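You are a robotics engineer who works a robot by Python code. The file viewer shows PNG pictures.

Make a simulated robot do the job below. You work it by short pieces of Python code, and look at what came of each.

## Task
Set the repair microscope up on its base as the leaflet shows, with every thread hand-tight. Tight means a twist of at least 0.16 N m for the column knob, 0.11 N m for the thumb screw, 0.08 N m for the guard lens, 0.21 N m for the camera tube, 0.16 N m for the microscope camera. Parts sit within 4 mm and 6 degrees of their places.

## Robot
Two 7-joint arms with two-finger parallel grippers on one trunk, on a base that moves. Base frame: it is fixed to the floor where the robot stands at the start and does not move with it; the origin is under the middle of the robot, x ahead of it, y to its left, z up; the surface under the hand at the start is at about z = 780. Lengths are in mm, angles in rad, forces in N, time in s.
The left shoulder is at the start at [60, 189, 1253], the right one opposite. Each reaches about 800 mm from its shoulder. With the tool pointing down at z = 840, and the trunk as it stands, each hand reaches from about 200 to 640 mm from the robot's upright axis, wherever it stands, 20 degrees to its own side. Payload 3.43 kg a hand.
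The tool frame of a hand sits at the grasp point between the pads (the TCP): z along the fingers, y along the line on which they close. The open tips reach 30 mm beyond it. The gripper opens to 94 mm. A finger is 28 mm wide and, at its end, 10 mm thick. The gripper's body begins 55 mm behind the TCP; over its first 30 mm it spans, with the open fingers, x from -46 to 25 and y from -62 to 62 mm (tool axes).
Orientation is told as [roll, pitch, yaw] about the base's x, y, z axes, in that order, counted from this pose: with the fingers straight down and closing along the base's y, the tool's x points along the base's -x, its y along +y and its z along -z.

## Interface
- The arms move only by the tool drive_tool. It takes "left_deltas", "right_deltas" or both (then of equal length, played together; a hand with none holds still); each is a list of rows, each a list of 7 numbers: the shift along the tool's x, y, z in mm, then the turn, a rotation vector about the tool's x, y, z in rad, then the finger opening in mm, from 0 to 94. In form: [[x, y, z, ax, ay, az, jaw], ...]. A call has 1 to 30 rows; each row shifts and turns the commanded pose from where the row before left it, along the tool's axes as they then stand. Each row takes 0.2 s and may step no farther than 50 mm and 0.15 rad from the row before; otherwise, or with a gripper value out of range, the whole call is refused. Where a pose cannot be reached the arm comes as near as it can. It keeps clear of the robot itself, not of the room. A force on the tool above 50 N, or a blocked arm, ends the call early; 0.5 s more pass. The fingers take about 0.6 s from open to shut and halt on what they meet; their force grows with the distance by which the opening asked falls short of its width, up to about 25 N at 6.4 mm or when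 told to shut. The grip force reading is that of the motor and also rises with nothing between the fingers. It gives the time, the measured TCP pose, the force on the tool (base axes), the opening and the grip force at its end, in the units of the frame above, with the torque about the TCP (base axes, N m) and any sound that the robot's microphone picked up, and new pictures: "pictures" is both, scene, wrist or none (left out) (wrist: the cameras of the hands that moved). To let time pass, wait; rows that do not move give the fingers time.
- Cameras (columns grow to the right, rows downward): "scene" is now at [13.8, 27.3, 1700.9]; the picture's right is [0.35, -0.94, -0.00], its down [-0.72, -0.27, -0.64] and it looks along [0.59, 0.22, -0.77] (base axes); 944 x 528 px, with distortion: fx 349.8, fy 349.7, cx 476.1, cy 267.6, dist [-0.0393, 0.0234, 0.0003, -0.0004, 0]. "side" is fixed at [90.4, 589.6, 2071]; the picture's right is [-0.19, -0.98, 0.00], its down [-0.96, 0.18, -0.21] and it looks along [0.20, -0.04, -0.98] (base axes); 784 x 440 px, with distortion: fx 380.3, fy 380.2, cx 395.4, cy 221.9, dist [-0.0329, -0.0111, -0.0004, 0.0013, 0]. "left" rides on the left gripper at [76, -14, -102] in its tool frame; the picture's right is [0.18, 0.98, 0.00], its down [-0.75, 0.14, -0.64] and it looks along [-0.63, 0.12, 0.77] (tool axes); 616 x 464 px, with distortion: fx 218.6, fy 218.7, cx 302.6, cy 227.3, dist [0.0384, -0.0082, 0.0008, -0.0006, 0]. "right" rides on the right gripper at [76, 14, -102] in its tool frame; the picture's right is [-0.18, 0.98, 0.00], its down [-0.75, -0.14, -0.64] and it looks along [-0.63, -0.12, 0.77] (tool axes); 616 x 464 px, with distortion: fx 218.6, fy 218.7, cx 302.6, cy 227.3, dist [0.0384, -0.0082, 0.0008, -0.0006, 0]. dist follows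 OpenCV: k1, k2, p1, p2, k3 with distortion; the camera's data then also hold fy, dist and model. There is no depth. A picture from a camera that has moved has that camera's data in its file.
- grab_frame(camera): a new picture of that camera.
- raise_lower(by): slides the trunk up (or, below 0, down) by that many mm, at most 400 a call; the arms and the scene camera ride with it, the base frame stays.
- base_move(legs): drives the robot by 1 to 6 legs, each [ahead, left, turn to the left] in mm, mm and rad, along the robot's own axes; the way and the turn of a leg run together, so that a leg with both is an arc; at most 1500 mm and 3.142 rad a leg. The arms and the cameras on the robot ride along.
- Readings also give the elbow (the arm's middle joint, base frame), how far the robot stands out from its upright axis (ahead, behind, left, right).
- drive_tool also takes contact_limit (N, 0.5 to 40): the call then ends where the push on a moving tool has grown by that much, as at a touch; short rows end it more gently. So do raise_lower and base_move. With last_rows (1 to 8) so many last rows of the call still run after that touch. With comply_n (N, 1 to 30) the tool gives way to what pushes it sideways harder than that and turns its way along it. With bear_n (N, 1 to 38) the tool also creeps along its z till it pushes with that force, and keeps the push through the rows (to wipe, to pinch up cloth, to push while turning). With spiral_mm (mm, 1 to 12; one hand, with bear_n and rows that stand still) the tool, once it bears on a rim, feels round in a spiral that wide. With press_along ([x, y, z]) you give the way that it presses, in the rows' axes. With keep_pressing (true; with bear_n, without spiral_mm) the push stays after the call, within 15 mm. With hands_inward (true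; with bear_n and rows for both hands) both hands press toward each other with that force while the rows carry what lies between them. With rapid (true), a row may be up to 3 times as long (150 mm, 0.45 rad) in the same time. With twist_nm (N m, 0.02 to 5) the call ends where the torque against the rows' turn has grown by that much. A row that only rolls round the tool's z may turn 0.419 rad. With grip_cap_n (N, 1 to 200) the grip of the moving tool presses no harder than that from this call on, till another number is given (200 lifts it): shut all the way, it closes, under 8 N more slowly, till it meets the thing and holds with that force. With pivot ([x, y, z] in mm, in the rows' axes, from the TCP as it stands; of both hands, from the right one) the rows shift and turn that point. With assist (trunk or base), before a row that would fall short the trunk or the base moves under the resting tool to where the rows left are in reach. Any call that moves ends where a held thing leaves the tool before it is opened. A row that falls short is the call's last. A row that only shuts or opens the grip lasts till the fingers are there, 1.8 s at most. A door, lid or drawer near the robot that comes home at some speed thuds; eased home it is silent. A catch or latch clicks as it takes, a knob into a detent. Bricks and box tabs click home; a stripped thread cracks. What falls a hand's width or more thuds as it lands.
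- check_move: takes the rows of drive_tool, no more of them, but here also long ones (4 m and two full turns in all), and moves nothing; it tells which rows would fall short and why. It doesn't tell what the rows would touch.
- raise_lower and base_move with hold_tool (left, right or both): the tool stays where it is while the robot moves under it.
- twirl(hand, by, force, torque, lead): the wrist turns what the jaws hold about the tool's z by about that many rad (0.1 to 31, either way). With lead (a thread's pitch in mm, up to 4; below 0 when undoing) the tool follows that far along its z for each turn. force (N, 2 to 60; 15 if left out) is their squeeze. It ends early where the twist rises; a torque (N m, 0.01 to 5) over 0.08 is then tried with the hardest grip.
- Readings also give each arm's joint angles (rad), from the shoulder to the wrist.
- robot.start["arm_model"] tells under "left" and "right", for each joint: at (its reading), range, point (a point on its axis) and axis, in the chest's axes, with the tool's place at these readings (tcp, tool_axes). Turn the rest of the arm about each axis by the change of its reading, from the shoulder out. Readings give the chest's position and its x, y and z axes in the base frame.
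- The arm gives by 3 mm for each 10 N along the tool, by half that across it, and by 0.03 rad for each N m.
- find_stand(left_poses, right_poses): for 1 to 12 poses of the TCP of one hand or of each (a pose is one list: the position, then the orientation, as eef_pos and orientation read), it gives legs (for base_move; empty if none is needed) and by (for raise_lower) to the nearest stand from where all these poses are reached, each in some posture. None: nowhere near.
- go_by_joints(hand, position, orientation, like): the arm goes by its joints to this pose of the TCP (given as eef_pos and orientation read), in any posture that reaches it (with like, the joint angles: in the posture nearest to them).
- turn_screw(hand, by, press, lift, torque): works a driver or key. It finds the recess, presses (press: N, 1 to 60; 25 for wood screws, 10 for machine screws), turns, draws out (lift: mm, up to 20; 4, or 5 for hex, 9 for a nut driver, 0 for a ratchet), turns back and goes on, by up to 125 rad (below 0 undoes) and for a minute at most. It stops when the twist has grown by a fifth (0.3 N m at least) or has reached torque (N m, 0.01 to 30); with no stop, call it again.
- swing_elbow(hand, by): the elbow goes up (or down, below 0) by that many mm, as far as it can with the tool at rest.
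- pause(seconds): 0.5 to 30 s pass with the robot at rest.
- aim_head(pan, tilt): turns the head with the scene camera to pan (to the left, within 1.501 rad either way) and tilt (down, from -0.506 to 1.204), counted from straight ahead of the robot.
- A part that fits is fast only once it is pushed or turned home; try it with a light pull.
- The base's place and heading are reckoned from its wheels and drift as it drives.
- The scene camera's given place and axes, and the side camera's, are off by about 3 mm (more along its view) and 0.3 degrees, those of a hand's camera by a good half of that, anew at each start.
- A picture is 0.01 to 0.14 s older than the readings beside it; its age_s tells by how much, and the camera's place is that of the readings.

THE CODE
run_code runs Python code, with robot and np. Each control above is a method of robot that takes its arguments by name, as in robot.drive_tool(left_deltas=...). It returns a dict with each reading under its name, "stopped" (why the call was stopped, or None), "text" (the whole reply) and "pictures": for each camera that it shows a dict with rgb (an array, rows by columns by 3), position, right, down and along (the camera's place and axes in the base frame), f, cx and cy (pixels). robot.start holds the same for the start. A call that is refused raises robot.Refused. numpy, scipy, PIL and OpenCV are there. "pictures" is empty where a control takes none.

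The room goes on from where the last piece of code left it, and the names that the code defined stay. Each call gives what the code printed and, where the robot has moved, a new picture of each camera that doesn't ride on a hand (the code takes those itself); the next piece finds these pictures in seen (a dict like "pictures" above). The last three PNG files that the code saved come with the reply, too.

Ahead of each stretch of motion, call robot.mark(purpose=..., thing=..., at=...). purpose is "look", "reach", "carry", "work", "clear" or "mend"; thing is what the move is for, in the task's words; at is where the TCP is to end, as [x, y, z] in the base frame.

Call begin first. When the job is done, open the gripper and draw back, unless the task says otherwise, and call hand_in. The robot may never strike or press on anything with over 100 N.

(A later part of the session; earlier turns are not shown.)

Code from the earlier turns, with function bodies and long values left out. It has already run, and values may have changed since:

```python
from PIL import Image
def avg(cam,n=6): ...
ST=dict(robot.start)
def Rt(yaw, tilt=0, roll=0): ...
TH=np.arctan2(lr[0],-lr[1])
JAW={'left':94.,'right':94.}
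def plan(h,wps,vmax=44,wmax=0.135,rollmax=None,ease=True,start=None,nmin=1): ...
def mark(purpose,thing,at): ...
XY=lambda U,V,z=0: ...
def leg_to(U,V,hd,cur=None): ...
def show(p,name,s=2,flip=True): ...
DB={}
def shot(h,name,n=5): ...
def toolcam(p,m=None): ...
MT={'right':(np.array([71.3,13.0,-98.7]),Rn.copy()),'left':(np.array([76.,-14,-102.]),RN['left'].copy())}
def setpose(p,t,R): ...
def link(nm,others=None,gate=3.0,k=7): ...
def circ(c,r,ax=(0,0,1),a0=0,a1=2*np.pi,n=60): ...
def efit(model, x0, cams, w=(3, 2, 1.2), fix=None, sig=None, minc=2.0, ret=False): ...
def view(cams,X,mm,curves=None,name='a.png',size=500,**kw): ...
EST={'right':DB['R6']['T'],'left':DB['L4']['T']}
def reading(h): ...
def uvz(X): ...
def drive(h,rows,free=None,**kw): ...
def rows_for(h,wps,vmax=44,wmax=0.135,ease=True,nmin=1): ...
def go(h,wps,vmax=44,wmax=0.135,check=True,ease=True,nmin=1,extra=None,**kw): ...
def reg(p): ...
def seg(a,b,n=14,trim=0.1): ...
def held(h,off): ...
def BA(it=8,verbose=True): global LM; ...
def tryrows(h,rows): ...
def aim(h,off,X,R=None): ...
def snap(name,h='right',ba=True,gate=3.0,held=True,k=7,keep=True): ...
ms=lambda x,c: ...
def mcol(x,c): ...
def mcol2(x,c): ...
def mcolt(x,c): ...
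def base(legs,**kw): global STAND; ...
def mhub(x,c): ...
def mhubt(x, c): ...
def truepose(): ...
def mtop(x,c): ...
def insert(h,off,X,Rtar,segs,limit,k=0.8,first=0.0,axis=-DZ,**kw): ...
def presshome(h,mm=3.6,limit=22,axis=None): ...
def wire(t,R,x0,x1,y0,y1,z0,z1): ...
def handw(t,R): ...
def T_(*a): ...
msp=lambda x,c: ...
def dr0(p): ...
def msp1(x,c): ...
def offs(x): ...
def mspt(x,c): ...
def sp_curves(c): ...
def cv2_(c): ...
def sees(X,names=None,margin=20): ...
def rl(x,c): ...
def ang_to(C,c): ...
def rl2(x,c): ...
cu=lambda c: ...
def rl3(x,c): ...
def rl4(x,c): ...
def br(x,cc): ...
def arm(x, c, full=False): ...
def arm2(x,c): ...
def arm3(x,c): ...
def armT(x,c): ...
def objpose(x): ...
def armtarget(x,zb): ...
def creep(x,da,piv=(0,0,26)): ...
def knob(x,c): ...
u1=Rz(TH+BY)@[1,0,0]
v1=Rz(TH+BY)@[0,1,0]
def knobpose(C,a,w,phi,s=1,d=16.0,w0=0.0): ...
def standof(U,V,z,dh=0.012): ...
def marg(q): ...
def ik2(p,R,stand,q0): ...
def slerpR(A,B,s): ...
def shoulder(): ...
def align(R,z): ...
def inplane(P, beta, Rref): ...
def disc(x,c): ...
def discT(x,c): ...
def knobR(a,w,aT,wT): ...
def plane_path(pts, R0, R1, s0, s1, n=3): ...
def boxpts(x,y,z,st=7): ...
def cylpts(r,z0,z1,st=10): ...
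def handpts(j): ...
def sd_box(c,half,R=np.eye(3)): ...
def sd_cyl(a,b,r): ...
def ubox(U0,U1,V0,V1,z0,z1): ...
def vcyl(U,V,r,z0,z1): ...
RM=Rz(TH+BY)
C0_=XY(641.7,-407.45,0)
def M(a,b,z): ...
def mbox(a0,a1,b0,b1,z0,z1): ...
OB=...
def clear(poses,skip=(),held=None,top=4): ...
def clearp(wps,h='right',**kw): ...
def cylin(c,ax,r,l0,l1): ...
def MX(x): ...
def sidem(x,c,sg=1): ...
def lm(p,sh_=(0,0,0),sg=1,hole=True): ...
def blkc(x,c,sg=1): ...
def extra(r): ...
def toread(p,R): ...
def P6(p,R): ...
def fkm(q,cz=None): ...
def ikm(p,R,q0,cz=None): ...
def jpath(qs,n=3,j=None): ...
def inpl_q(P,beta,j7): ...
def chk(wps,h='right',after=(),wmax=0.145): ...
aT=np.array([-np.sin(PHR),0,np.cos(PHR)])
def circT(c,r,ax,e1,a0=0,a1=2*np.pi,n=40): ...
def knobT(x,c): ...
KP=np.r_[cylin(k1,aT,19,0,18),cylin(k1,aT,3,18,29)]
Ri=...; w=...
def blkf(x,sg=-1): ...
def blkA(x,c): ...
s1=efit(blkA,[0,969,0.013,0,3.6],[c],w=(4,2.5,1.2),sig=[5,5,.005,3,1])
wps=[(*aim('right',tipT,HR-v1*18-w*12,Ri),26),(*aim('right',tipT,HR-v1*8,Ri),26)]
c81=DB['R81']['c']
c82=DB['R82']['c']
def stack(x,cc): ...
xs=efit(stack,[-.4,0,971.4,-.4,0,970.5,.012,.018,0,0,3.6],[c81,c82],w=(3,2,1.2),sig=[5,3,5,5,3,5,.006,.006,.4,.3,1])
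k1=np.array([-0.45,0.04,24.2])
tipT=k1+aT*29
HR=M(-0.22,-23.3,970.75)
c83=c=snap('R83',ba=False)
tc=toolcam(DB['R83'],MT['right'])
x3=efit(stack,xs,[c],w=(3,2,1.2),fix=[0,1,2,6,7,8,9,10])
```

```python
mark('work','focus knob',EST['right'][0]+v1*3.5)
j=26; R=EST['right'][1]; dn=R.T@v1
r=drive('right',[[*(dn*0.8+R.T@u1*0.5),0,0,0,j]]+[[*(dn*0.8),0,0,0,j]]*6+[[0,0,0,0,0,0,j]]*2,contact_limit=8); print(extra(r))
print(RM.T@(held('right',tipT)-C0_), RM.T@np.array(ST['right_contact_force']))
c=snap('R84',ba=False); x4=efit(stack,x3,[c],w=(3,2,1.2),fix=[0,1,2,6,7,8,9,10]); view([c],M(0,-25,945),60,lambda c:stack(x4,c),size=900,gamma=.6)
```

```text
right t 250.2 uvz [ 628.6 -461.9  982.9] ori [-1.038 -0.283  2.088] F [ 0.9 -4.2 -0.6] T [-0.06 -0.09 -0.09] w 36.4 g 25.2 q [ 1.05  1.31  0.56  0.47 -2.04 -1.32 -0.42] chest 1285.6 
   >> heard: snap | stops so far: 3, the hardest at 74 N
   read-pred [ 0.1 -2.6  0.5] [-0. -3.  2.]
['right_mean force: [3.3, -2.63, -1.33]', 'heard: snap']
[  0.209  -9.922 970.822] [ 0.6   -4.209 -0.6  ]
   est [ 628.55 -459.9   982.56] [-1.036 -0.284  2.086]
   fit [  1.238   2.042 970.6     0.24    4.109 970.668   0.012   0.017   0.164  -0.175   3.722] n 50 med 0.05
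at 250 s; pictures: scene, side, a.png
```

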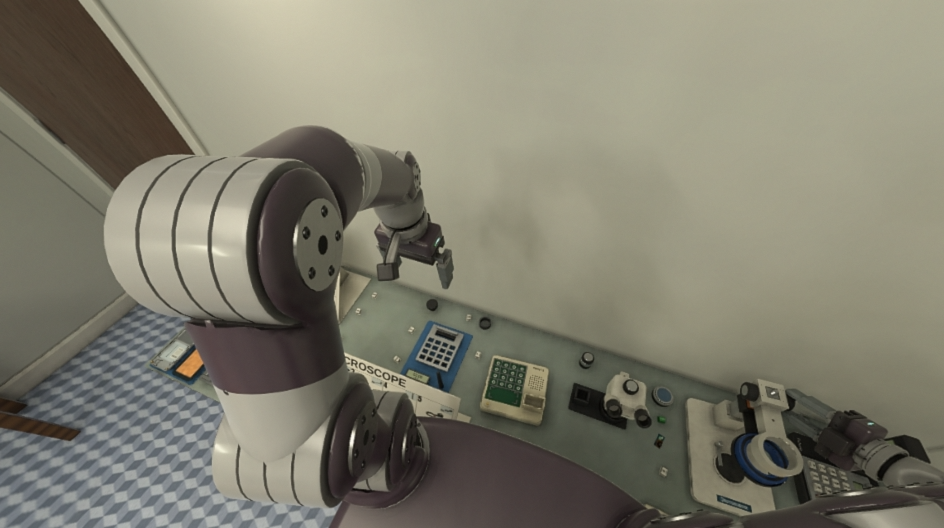

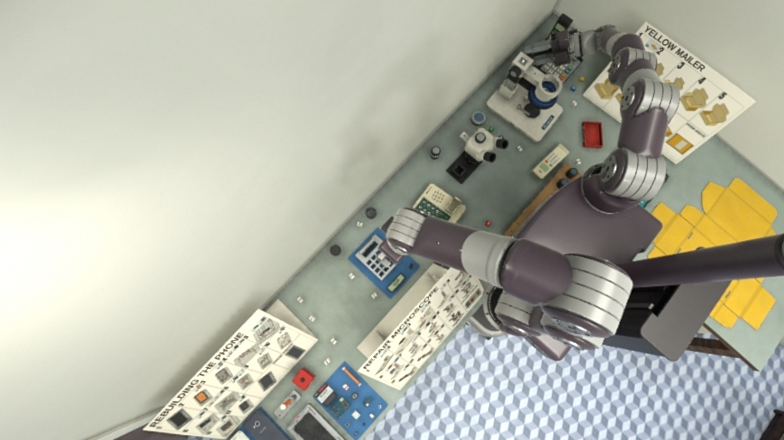

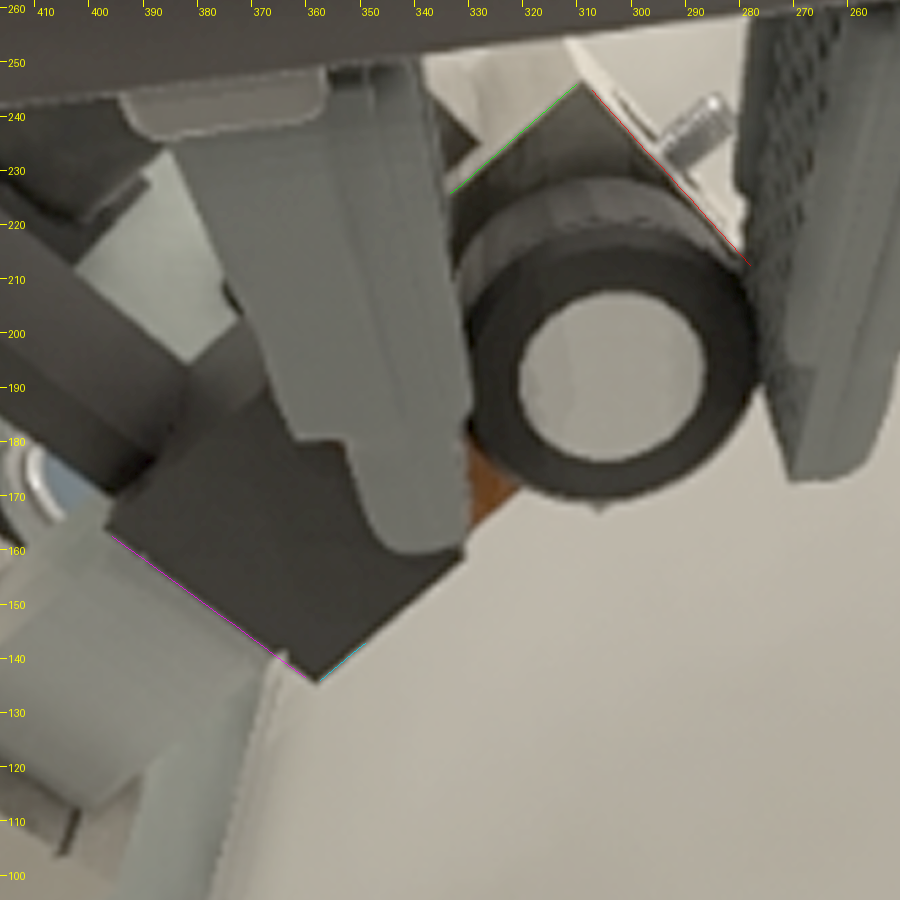

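```python
r=drive('right',[[*(-dn*0.9),0,0,0,j]]*6,contact_limit=7); print(extra(r), RM.T@np.array(ST['right_contact_force']))
OB['kR']=sd_cyl(M(0,-25,969),M(0,-43.5,969),19)
X=XY(693,436,790); s=sees(X,margin=5); print(s)
sc=avg('scene',6); sd=avg('side',6); lf=avg('left',6)
view([DB[q[1]]['c'] for q in s[:3]]+[sc,sd],X,40,size=370,gamma=.6)
X2=XY(695,258,785); s2=sees(X2,margin=5); print(s2)
view([DB[q[1]]['c'] for q in s2[:3]]+[sc,sd],X2,40,size=370,gamma=.6,name='b.png')
Image.fromarray(lf['rgb'][::-1,::-1]).resize((1232,928),Image.BICUBIC).save('c.png')
```

```text
right t 251.6 uvz [ 629.2 -461.6  982.4] ori [-1.037 -0.285  2.092] F [-0.1  2.3 -1.8] T [ 0.01 -0.07 -0.02] w 36.4 g 25.4 q [ 1.05  1.34  0.54  0.45 -2.05 -1.33 -0.41] chest 1286.6 
   >> stops so far: 3, the hardest at 74 N
   read-pred [ 0.2  3.7 -0.2] [ 1. -0.  6.]
[] [ 0.112  2.278 -1.8  ]
[(463, 'R5', 588, 116), (579, 'R40', 604, 105), (635, 'L4', 324, 179), (672, 'R4', 566, 195), (741, 'L3', 547, 95), (1037, 'R84', 347, 243), (1042, 'R83', 346, 243), (1060, 'R82', 347, 245), (1105, 'R81', 347, 229)]
[(209, 'R8', 563, 167), (212, 'R7', 555, 166), (310, 'R6', 457, 167), (364, 'R5', 429, 145), (457, 'R34', 549, 174), (467, 'R40', 471, 122), (471, 'R33', 533, 166), (549, 'R32', 496, 157), (569, 'R4', 463, 207), (632, 'L4', 261, 166), (668, 'L0', 529, 141), (671, 'L3', 448, 133), (867, 'R84', 351, 232), (871, 'R83', 351, 233), (889, 'R82', 351, 234), (938, 'R81', 351, 216)]
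at 252 s; pictures: scene, side, a.png, b.png, c.png
```

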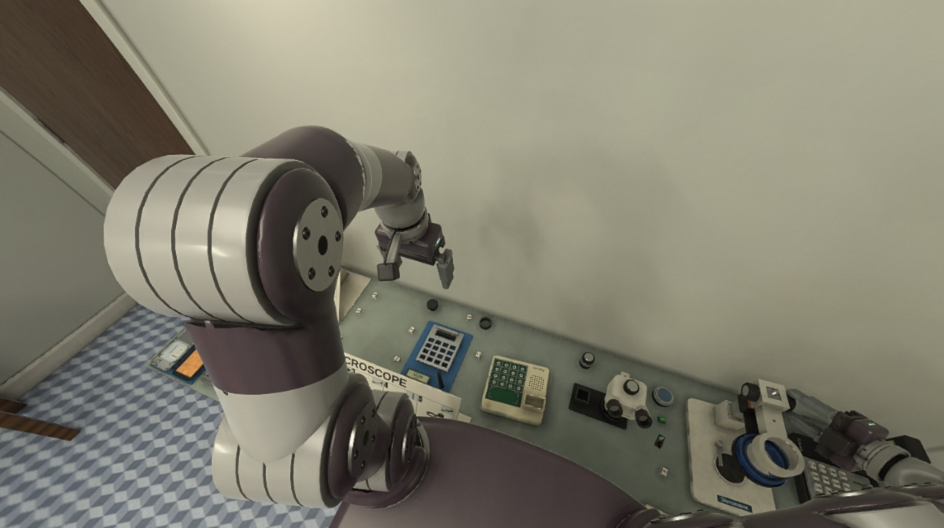

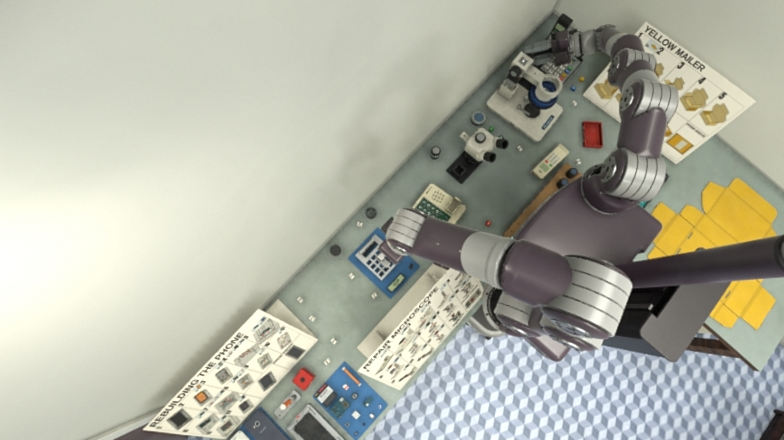

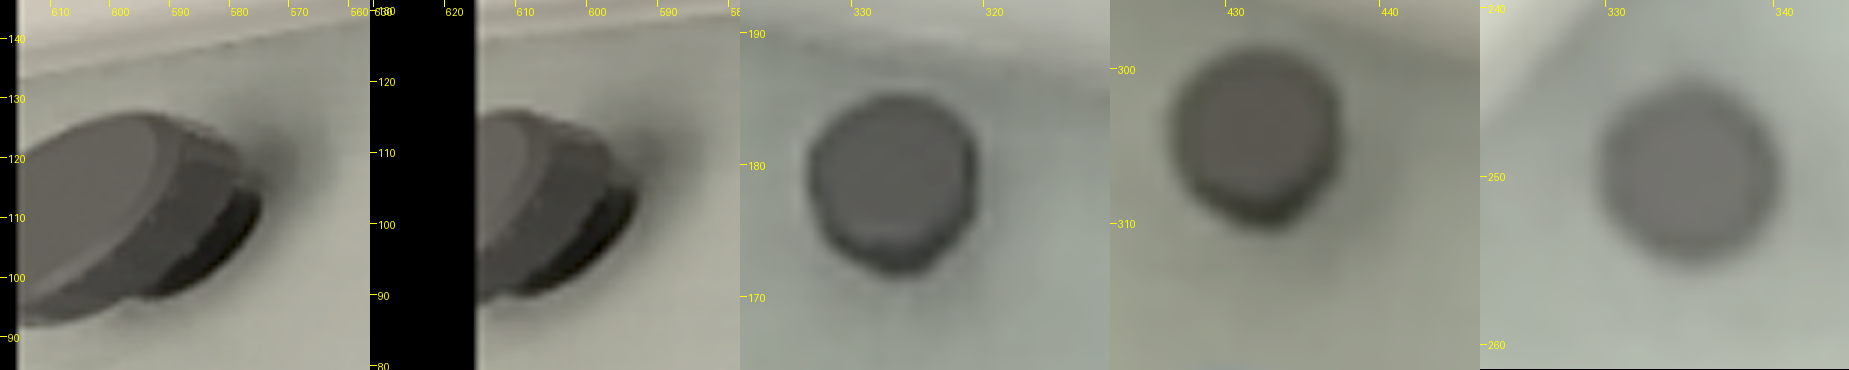

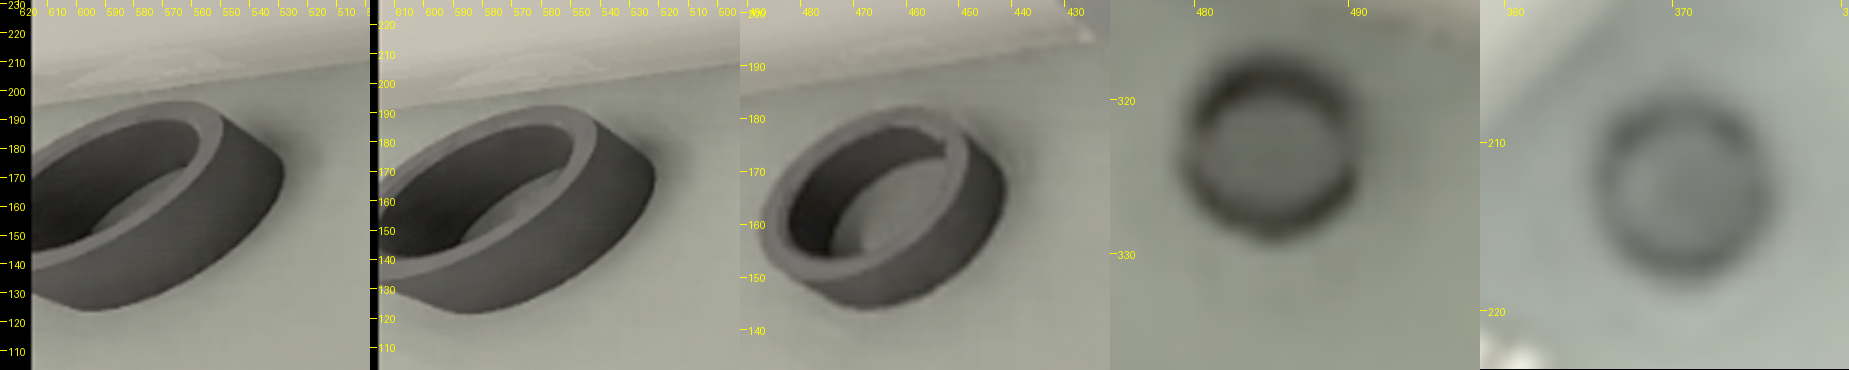

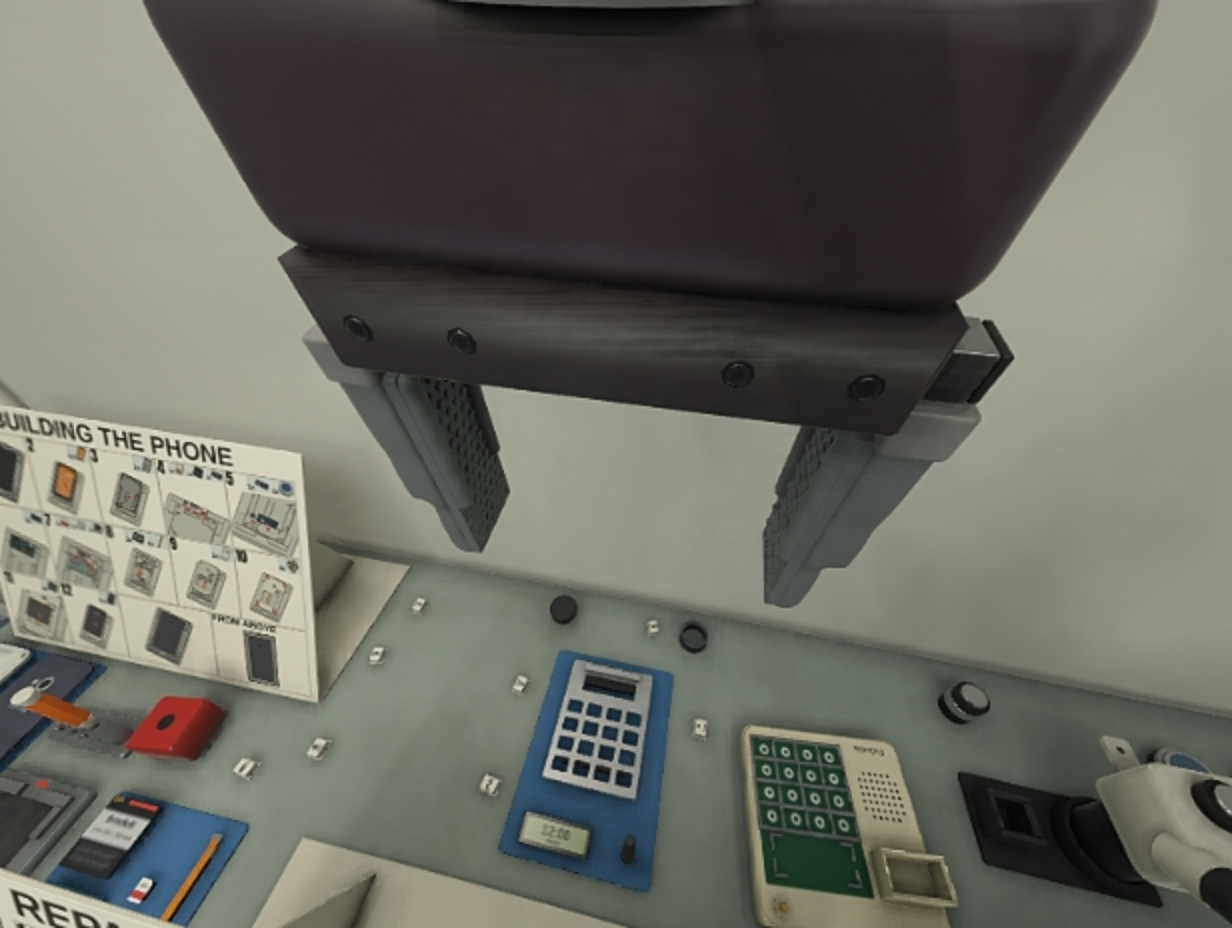

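```python
def ck(x,c):
    C=XY(x[0],x[1],x[2]); a=ang_to(C,c)
    return [circ(C-[0,0,1.5],x[3],a0=a+np.pi-1.3,a1=a+np.pi+1.3,n=30),circ(C-[0,0,x[4]],x[3],a0=a-1.2,a1=a+1.2,n=30),circ(XY(x[0],x[1],777),x[5],a0=a-.9,a1=a+.9,n=20),circ(C,x[3]-1.5,a0=a-1.2,a1=a+1.2,n=20)]
p=shot('left','L5'); reg(p); setpose(p,*reading('left')); l5=p['c']
cams=[DB['R5']['c'],DB['R40']['c'],DB['L4']['c'],DB['R4']['c']]
x0=[693,436,803,17.5,12,10]
view(cams+[l5],X,35,lambda c:ck(x0,c),size=370,gamma=.6,name='b.png')
xc=efit(ck,x0,cams,w=(3,2,1.2))
view(cams+[l5],X,35,lambda c:ck(xc,c),size=370,gamma=.6)
```

```text
fit [685.343 439.614 804.051  18.94   10.675  10.226] n 317 med 0.21
at 252 s; pictures: b.png, a.png
```

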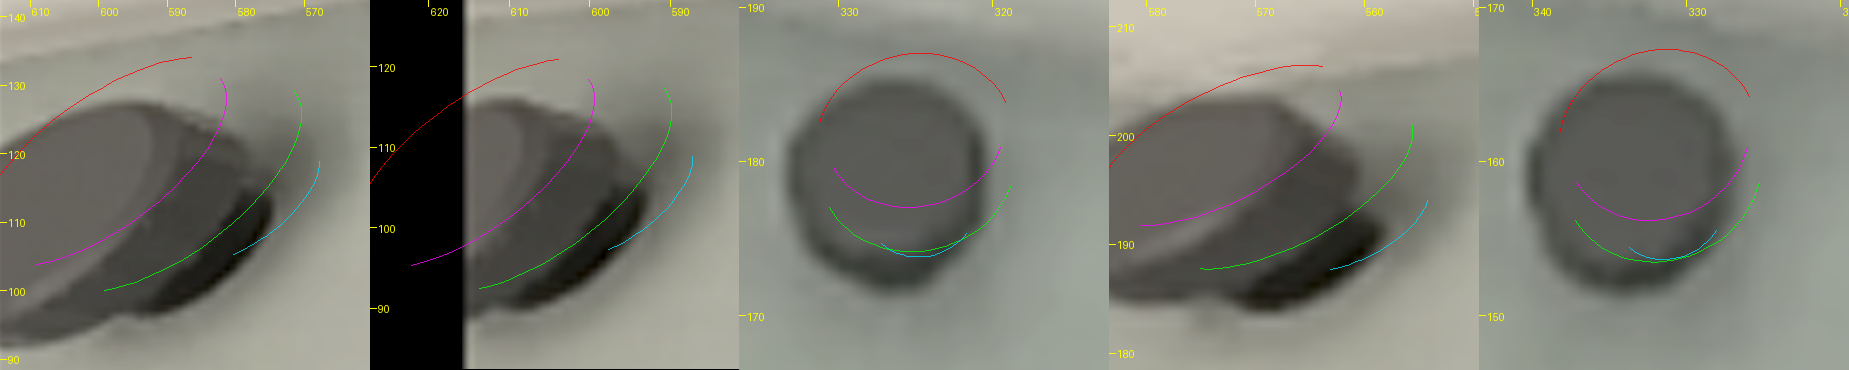

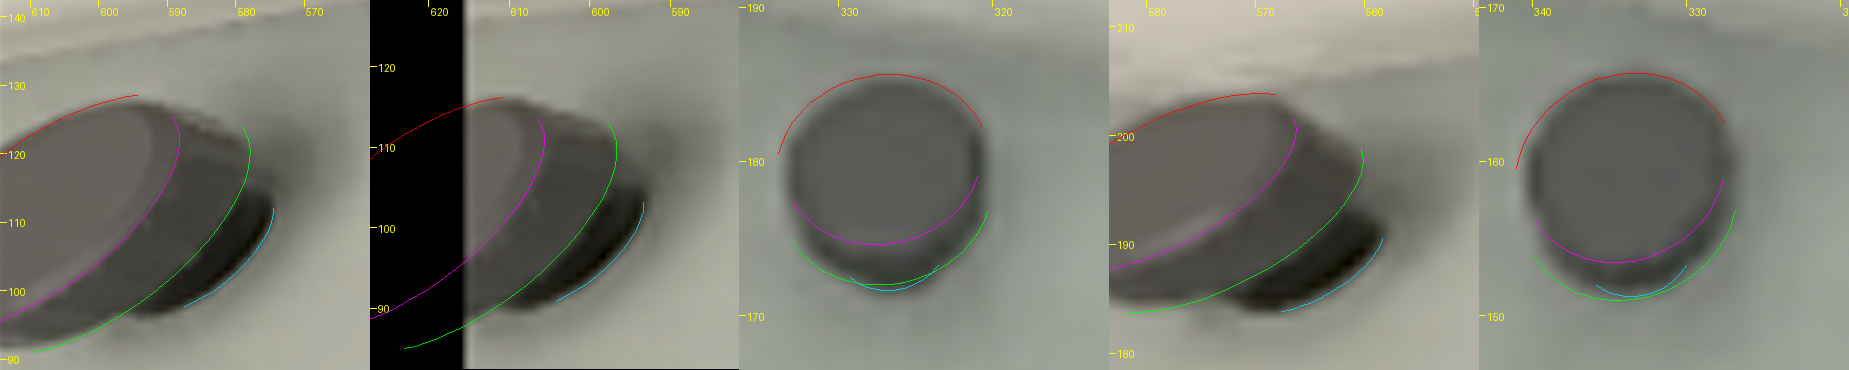

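```python
CK=XY(685.3,439.6,805.5)
t,R=EST['right']; JAW['right']=56; good=[]
Pend=XY(660,90,990); Rend=Rt(TH)
Pm=t-v1*42-w*70+[0,0,28]; qm,e=ikm(Pm,R,ST['right_joint angles'])
for B,C in [((450,-430,1045,.55),(470,-300,1045,0)),((440,-420,1040,.6),(480,-280,1045,0)),((470,-420,1050,.55),(500,-300,1050,0))]:
  for j7b,j7c in ((-1.2,-.8),(-1.6,-1.0),(-.9,-.6)):
    qb=inpl_q(XY(*B[:3]),B[3],j7b); qc=inpl_q(XY(*C[:3]),C[3],j7c)
    jp=jpath([qm,qb],4,56)
    wps=[(t-v1*22-w*6,R,56),(Pm,R,56)]+[(Pm+(fkm(qb)[0]-Pm)*(i+1)/4,q[1],56) for i,q in enumerate(jp)]+jpath([qb,qc],3,56)+[(XY(580,-100,1030),Rt(TH),56),(Pend,Rend,56)]
    print(B,j7b,end='')
    if chk(wps): good.append((len(plan('right',wps,46,.145,start=EST['right'])),wps)); clearp(wps)
JAW['right']=26
```

```text
(450, -430, 1045, 0.55) -1.2  rows 31 k 2 every row is in reach
   clear: [(('fingers', 'kR'), 8.0, 0), (('fingers', 'block'), 21.2, 0), (('fingers', 'armring'), 25.8, 12), (('fingers', 'beam'), 28.3, 0)]
(450, -430, 1045, 0.55) -1.6  rows 30 k 2 right hand would fall short: row 10, 11, 12, 13, 14, 15 (row 10: the arm can't take that pose from this posture; short by 31.0 mm and 0.14 rad; another posture of the arm reaches the last pose; with assist the robot looks for a pl
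(450, -430, 1045, 0.55) -0.9  rows 32 k 2 right hand would fall short: row 11, 12, 13, 14, 15, 16 (row 11: the arm can't take that pose from this posture; short by 33.0 mm and 0.122 rad; another posture of the arm reaches the last pose; with assist the robot looks for a p
(440, -420, 1040, 0.6) -1.2  rows 30 k 2 right hand would fall short: row 10, 11, 12, 13, 14, 15 (row 10: the arm can't take that pose from this posture; short by 9.0 mm and 0.035 rad; another posture of the arm reaches the last pose; with assist the robot looks for a pl
(440, -420, 1040, 0.6) -1.6  rows 30 k 2 right hand would fall short: row 10, 11, 12, 13, 14, 15 (row 10: the arm can't take that pose from this posture; short by 18.0 mm and 0.07 rad; another posture of the arm reaches the last pose; with assist the robot looks for a pl
(440, -420, 1040, 0.6) -0.9  rows 31 k 2 every row is in reach
   clear: [(('fingers', 'kR'), 8.2, 0), (('fingers', 'armring'), 21.0, 13), (('fingers', 'block'), 21.6, 0), (('fingers', 'beam'), 28.6, 0)]
(470, -420, 1050, 0.55) -1.2  rows 30 k 2 every row is in reach
   clear: [(('fingers', 'kR'), 8.1, 0), (('fingers', 'block'), 21.4, 0), (('fingers', 'armring'), 25.6, 13), (('fingers', 'beam'), 28.5, 0)]
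(470, -420, 1050, 0.55) -1.6  rows 30 k 2 every row is in reach
   clear: [(('fingers', 'kR'), 8.2, 0), (('fingers', 'block'), 21.7, 0), (('fingers', 'armring'), 27.5, 12), (('fingers', 'beam'), 28.7, 0)]
(470, -420, 1050, 0.55) -0.9  rows 31 k 2 every row is in reach
   clear: [(('fingers', 'kR'), 8.1, 0), (('fingers', 'block'), 21.4, 0), (('fingers', 'armring'), 26.6, 14), (('fingers', 'beam'), 28.4, 0)]
at 252 s; pictures: scene, side
```

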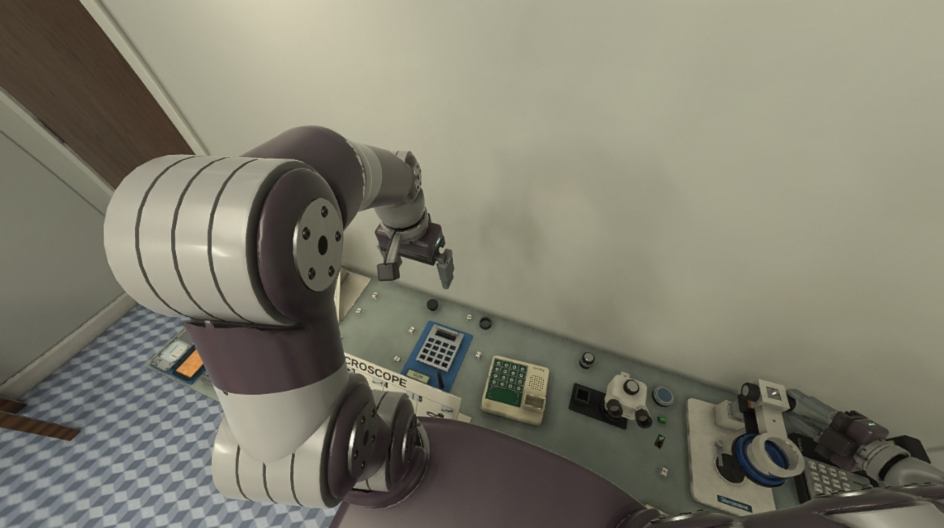

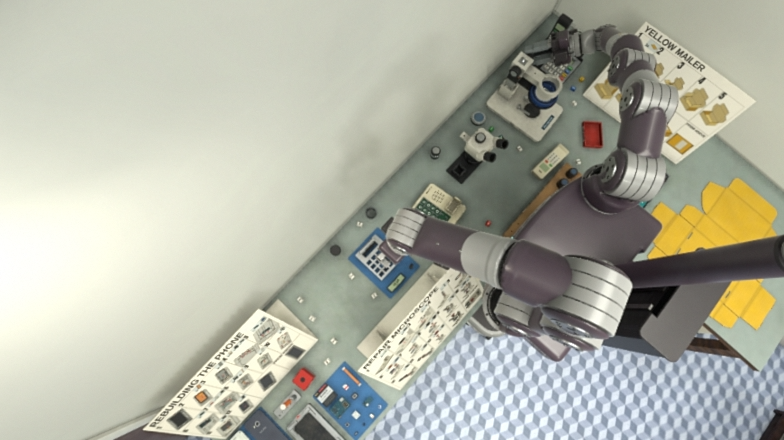

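```python
mark('clear','focus knob',t-v1*22)
r=drive('right',[[0,0,0,0,0,0,56]])
mark('reach','column knob',CK+[0,0,22])
for n,wps in sorted(good,key=lambda q:q[0]):
    rows=rows_for('right',wps,46,.145)
    if len(rows)<=30 and 'every row' in tryrows('right',rows): break
else: raise RuntimeError('none')
r=drive('right',rows)
if not r['stopped']:
    r=base([[25,350,0]])
    c=snap('R85',gate=9,k=9,held=False); show(DB['R85'],'a.png',2.5)
```

```text
right t 252.5 uvz [ 628.9 -464.4  981.9] ori [-1.037 -0.288  2.091] F [-0.1  0.2 -0.1] T [ 0.01 -0.03  0.01] w 56.3 g 0.0 q [ 1.06  1.34  0.53  0.45 -2.05 -1.34 -0.4 ] chest 1286.4 
   >> stops so far: 3, the hardest at 74 N
   read-pred [-0.1 -0.  -0.6] [3. 1. 3.]
right t 260.8 uvz [662.   88.9 990.2] ori [-0.001  0.002  0.001] F [-0.2 -0.7 -0.8] T [0.01 0.02 0.03] w 56.3 g 0.0 q [-0.45  1.08  0.08  1.36  0.    0.63  0.47] chest 1286.4 
   >> stops so far: 3, the hardest at 74 N
   read-pred [ 2.  -1.1  0.2] [-1.  2.  1.]
[-104.7, 449.0, 0.651] None
right t 263.6 uvz [683.8 450.6 989.9] ori [-0.003  0.003  0.004] F [-0.2  0.7 -0.1] T [-0.04 -0.01  0.01] w 56.3 g 0.0 q [-0.45  1.08  0.08  1.36  0.    0.63  0.47] chest 1287.0 
   >> stops so far: 3, the hardest at 74 N
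R85 {'R41': 2, 'R42': 0, 'L4': 12, 'R5': 10, 'R6': 7, 'R7': 0, 'R40': 8, 'R33': 7, 'R55': 0}
BA 39 pics 2878 pts med px 0.16 mount [ 71.836  12.848 -98.792] [-0.406 -2.473 -2.855] drift {4: array([ 4.264, -3.802,  4.092])}
   R85 inl 28 true-read [ 0.   0.  -0.  -0.7  0.1 -0. ]
   est [680.95 447.92 989.93] [-0.001  0.003  0.003]
at 264 s; pictures: scene, side, a.png
```

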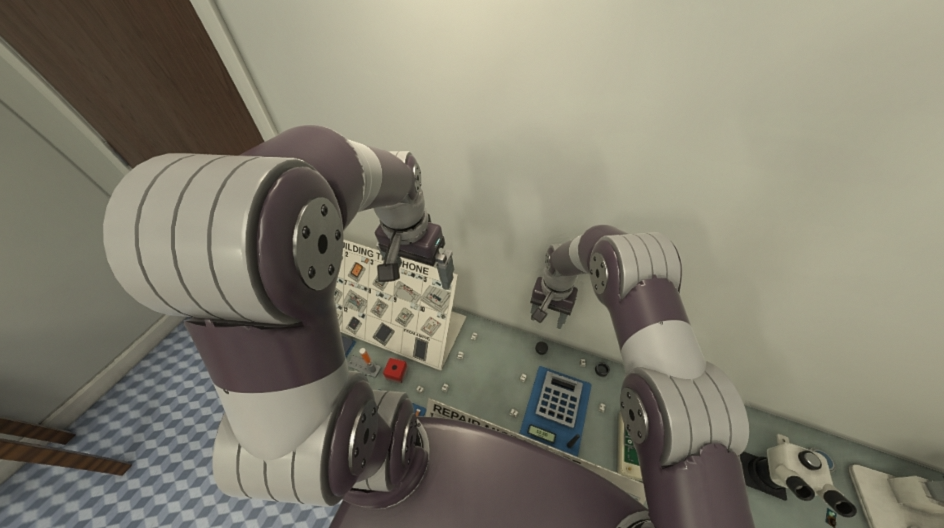

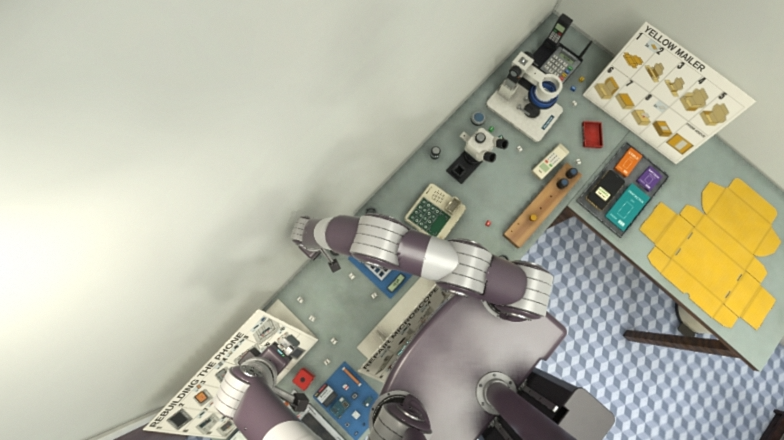

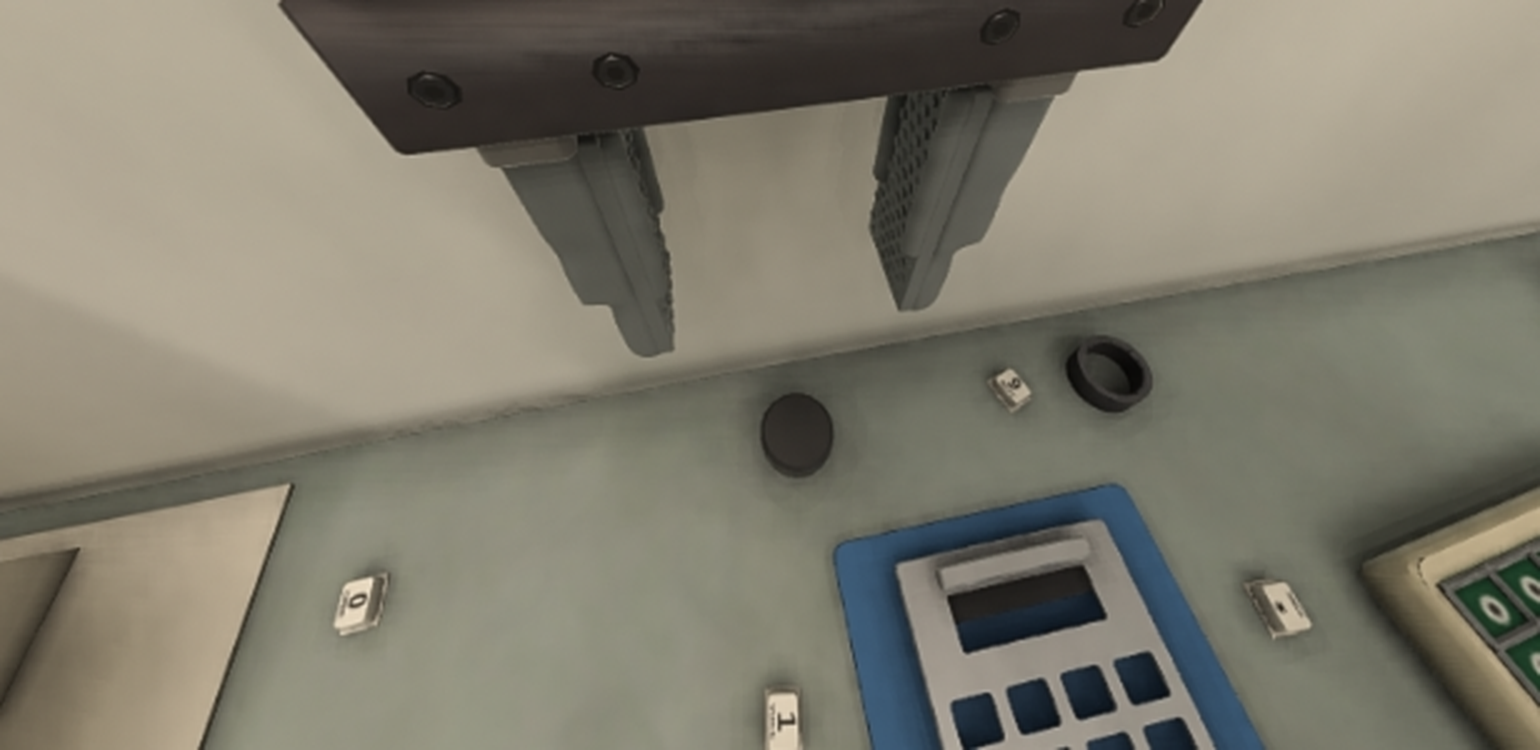

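```python
link('R85',gate=3,k=9); BA(); EST['right']=DB['R85']['T']; c85=c=DB['R85']['c']
def ck2(x,c):
    C=XY(x[0],x[1],x[2]); a=ang_to(C,c)
    return [circ(C-[0,0,1.5],x[3],a0=a+np.pi-1.4,a1=a+np.pi+1.4,n=30),circ(C-[0,0,x[4]],x[3],a0=a-1.3,a1=a+1.3,n=30)]
x=efit(ck2,[685.3,439.6,805,18,12],[c],w=(4,2,1.2),fix=[2,4]); CK=XY(*x[:3]); Rg=Rt(TH)
r=go('right',[(CK+[0,0,21.5+28],Rg,52)])
c=snap('R86',held=False)
x=efit(ck2,x,[c,DB['R85']['c'],DB['R5']['c']],w=(3,2,1.2))
view([c,DB['R85']['c'],DB['R5']['c']],CK,32,lambda c:ck2(x,c)+[circ(XY(x[0],x[1],777),10)],size=600,gamma=.6)
```

```text
R85 {'R41': 2, 'R42': 0, 'L4': 12, 'R5': 14, 'R6': 7, 'R7': 0, 'R40': 9, 'R33': 7, 'R55': 0}
BA 39 pics 2882 pts med px 0.16 mount [ 71.838  12.834 -98.798] [-0.512 -2.464 -2.876] drift {4: array([ 4.135, -4.238,  3.535])}
   R57 inl 243 true-read [ 0.4 -0.9 -0.5  1.   0.1  0.1]
   R63 inl 264 true-read [ 0.2  0.3  0.4 -0.3 -0.1 -0.4]
   R85 inl 34 true-read [ 0.   0.  -0.1 -1.2  0.2 -0. ]
   fit [685.263 438.616 805.     18.027  12.   ] n 60 med 0.10
right t 265.4 uvz [684.9 437.4 853.6] ori [-0.004  0.001  0.   ] F [-1.3  0.4  0.6] T [ 0.03  0.   -0.03] w 52.0 g 0.1 q [-0.43  1.46  0.09  1.05 -0.    0.54  0.45] chest 1287.2 
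   >> stops so far: 3, the hardest at 74 N
   read-pred [-0.3 -1.2 -0.9] [-4.  1.  0.]
R86 {'R85': 26, 'R42': 0, 'R41': 0, 'R7': 0, 'R6': 6, 'R5': 2, 'L4': 4}
BA 40 pics 2908 pts med px 0.16 mount [ 71.794  12.872 -98.812] [-0.219 -2.149 -2.841] drift {4: array([ 4.147, -3.652,  2.794])}
   R86 inl 32 true-read [ 0.5  0.1  0.3  0.  -0.4  0.3]
   est [686.31 438.46 853.92] [-0.003 -0.001 -0.002]
   fit [684.821 438.383 806.4    17.683  13.003] n 158 med 0.22
at 265 s; pictures: scene, side, a.png
```

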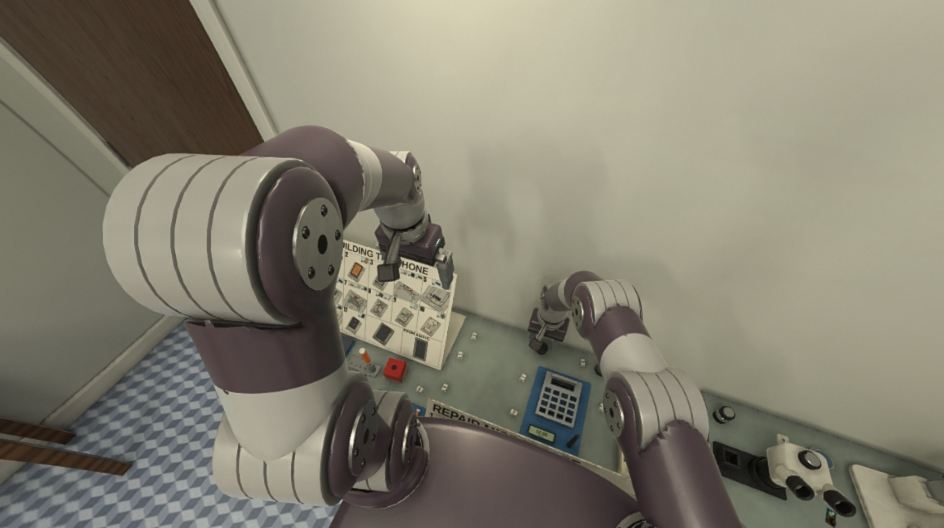

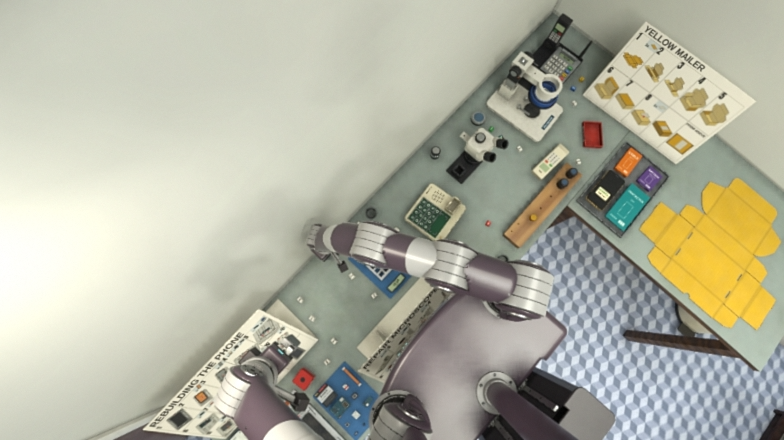

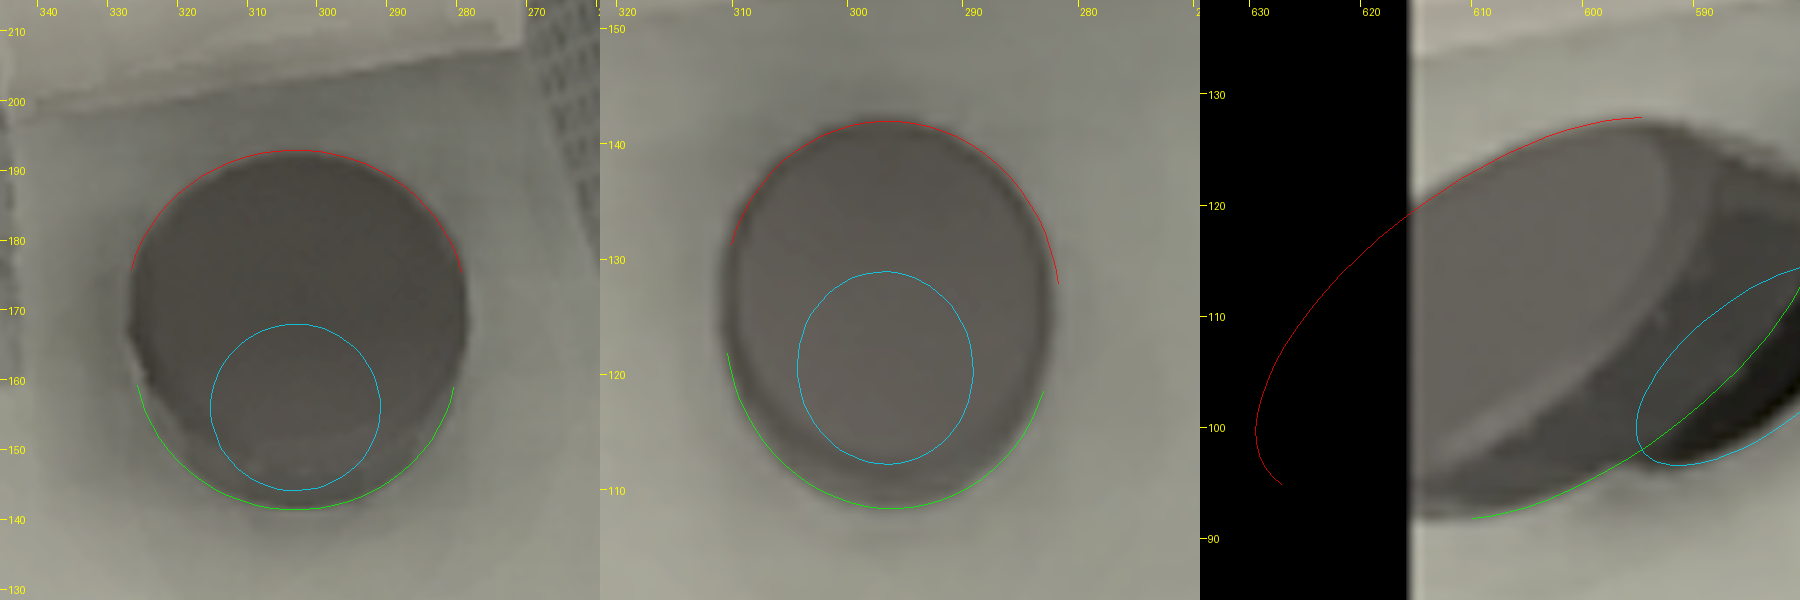

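```python
CK=XY(x[0],x[1],806.2); P=CK+[0,0,19.5]
r=insert('right',[0,0,0],P,Rg,[(5,(EST['right'][0][2]-P[2]-5)/5)],4,first=5,k=0.9)
c=snap('R87',ba=False); x2=efit(ck2,x,[c],w=(3,2,1.2),fix=[2,3,4]); t,R=EST['right']; print(R.T@(XY(*x2[:3])-t))
view([c],CK,32,lambda c:ck2(x2,c),size=700,gamma=.6)
```

```text
corr [-1.487 -0.081  0.   ] [0.002 0.002 0.002]
right t 267.0 uvz [684.9 437.8 828.2] ori [-0.004  0.001 -0.001] F [-0.4  0.  -0.1] T [-0.06  0.01 -0.01] w 52.0 g 0.1 q [-0.43  1.55  0.08  0.97 -0.    0.55  0.45] chest 1287.2 
   >> stops so far: 3, the hardest at 74 N
   read-pred [-0.1 -0.5  2.5] [-4.  1. -1.]
   est [684.95 438.25 826.32] [-0.001  0.    -0.   ]
   fit [684.324 439.05  806.4    17.683  13.003] n 57 med 0.22
[ 0.62   0.816 19.925]
at 267 s; pictures: scene, side, a.png
```

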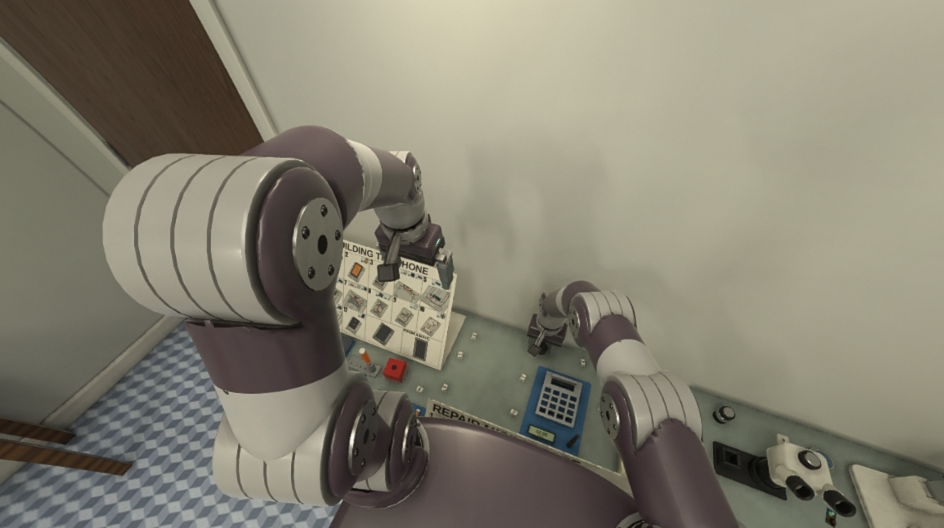

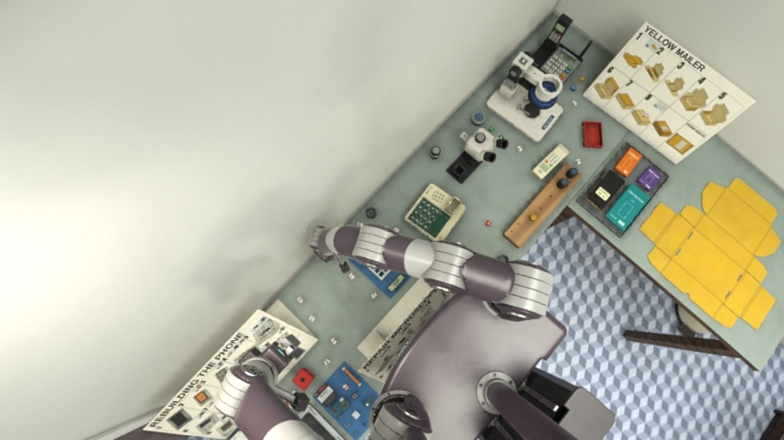

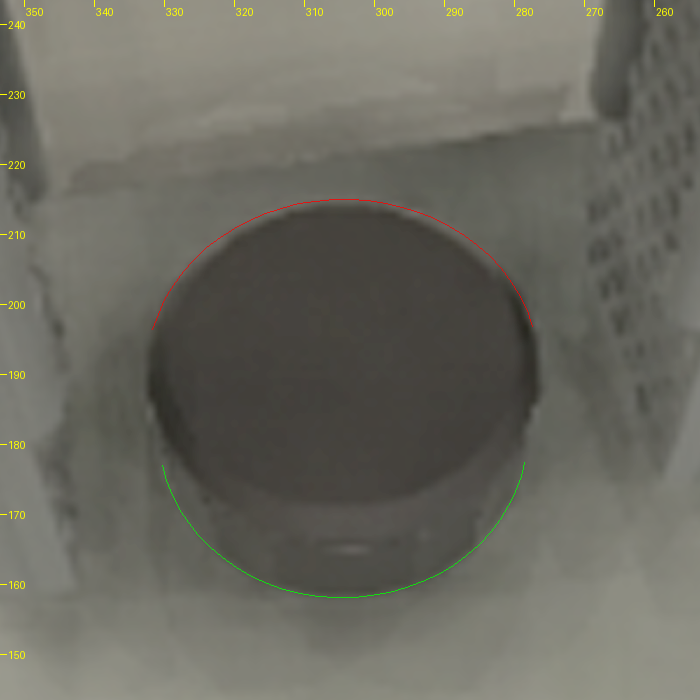

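```python
r=drive('right',[[0.3,0.6,0,0,0,0,44],[0,0,0,0,0,0,24]])
c=snap('R88',ba=False); tcA=toolcam(DB['R88'],MT['right'])
Pp=M(0,0,989.4+29+19.5)
mark('carry','column knob',Pp)
t=EST['right'][0]
r=go('right',[(t+XY(-5,0,60),Rg,24),(XY(640,330,1075),Rg,24)])
print(truepose(), uvz(np.r_[truepose()[:2],0]))
lg=leg_to(165,64,TH+0.012,cur=truepose()); print(lg)
r=base([lg])
c=snap('R89',gate=9,k=9); link('R89',gate=3,k=9); BA(); EST['right']=DB['R89']['T']; print(uvz(np.r_[truepose()[:2],0]),truepose()[2]-TH)
show(DB['R89'],'a.png',2.5)
```

```text
right t 268.0 uvz [684.2 438.9 827.3] ori [ 0.004  0.006 -0.002] F [-1.  -0.6  0.1] T [0. 0. 0.] w 34.5 g 24.4 q [-0.43  1.55  0.08  0.97  0.01  0.55  0.44] chest 1287.2 
   >> stops so far: 3, the hardest at 74 N
   read-pred [-0.5  0.   1. ] [ 5.  6. -1.]
   est [684.53 438.86 826.57] [ 0.     0.002 -0.001]
right t 270.4 uvz [ 636.8  327.9 1074.9] ori [ 0.003 -0.002  0.002] F [-0.8 -0.2  0.3] T [ 0.02 -0.04 -0.02] w 24.4 g 0.1 q [-0.24  0.63  0.22  1.77  0.01  0.52  0.25] chest 1288.1 STOP stopped in row 8 (right hand): the held thing left the tool; the commanded pose is now the measured one
   >> heard: thud | stops so far: 3, the hardest at 74 N | stopped in row 8 (right hand): the held thing left the tool; the commanded pose is now the measured one
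[np.float64(-101.46206881405485), np.float64(443.22109865446276), np.float64(0.6537939419305884)] [182.6   416.409   0.   ]
[-22.442753382000117, -352.13418974786543, -0.003492671778934864]
[92.3, 151.1, 0.647] None
right t 273.2 uvz [ 618.1  -31.3 1075.1] ori [ 0.006 -0.002 -0.006] F [ 0.1 -0.6  0.2] T [-0.02  0.    0.01] w 24.4 g 0.1 q [-0.24  0.63  0.22  1.77  0.01  0.53  0.25] chest 1287.3 
   >> stops so far: 3, the hardest at 74 N
R89 {'R40': 110, 'R32': 75, 'R33': 81, 'R5': 69, 'R4': 15, 'L3': 25, 'R6': 67, 'L0': 39, 'R7': 2}
BA 41 pics 2973 pts med px 0.16 mount [ 71.804  12.88  -98.807] [-0.13  -2.199 -2.867] drift {5: array([6.657, 2.545, 8.919])}
   R89 inl 151 true-read [ 0.   0.  -0.3  0.8 -0.6 -0. ]
   est [ 622.16  -27.02 1074.63] [ 0.005 -0.004  0.001]
R89 {'R40': 107, 'R32': 84, 'R33': 88, 'R5': 67, 'R4': 15, 'L3': 27, 'R6': 72, 'L0': 39, 'R7': 2}
BA 41 pics 2987 pts med px 0.16 mount [ 71.778  12.886 -98.793] [-0.074 -2.148 -2.828] drift {5: array([6.844, 2.526, 9.139])}
   R85 inl 42 true-read [-0.5 -0.1 -0.1 -0.9  1.4 -0.3]
   R86 inl 33 true-read [ 0.5  0.1  0.3 -0.  -0.4  0.4]
   R89 inl 156 true-read [ 0.   0.  -0.3  0.6 -0.5 -0. ]
[167.827  60.764   0.   ] 0.017837847793699124
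at 273 s; pictures: scene, side, a.png
```

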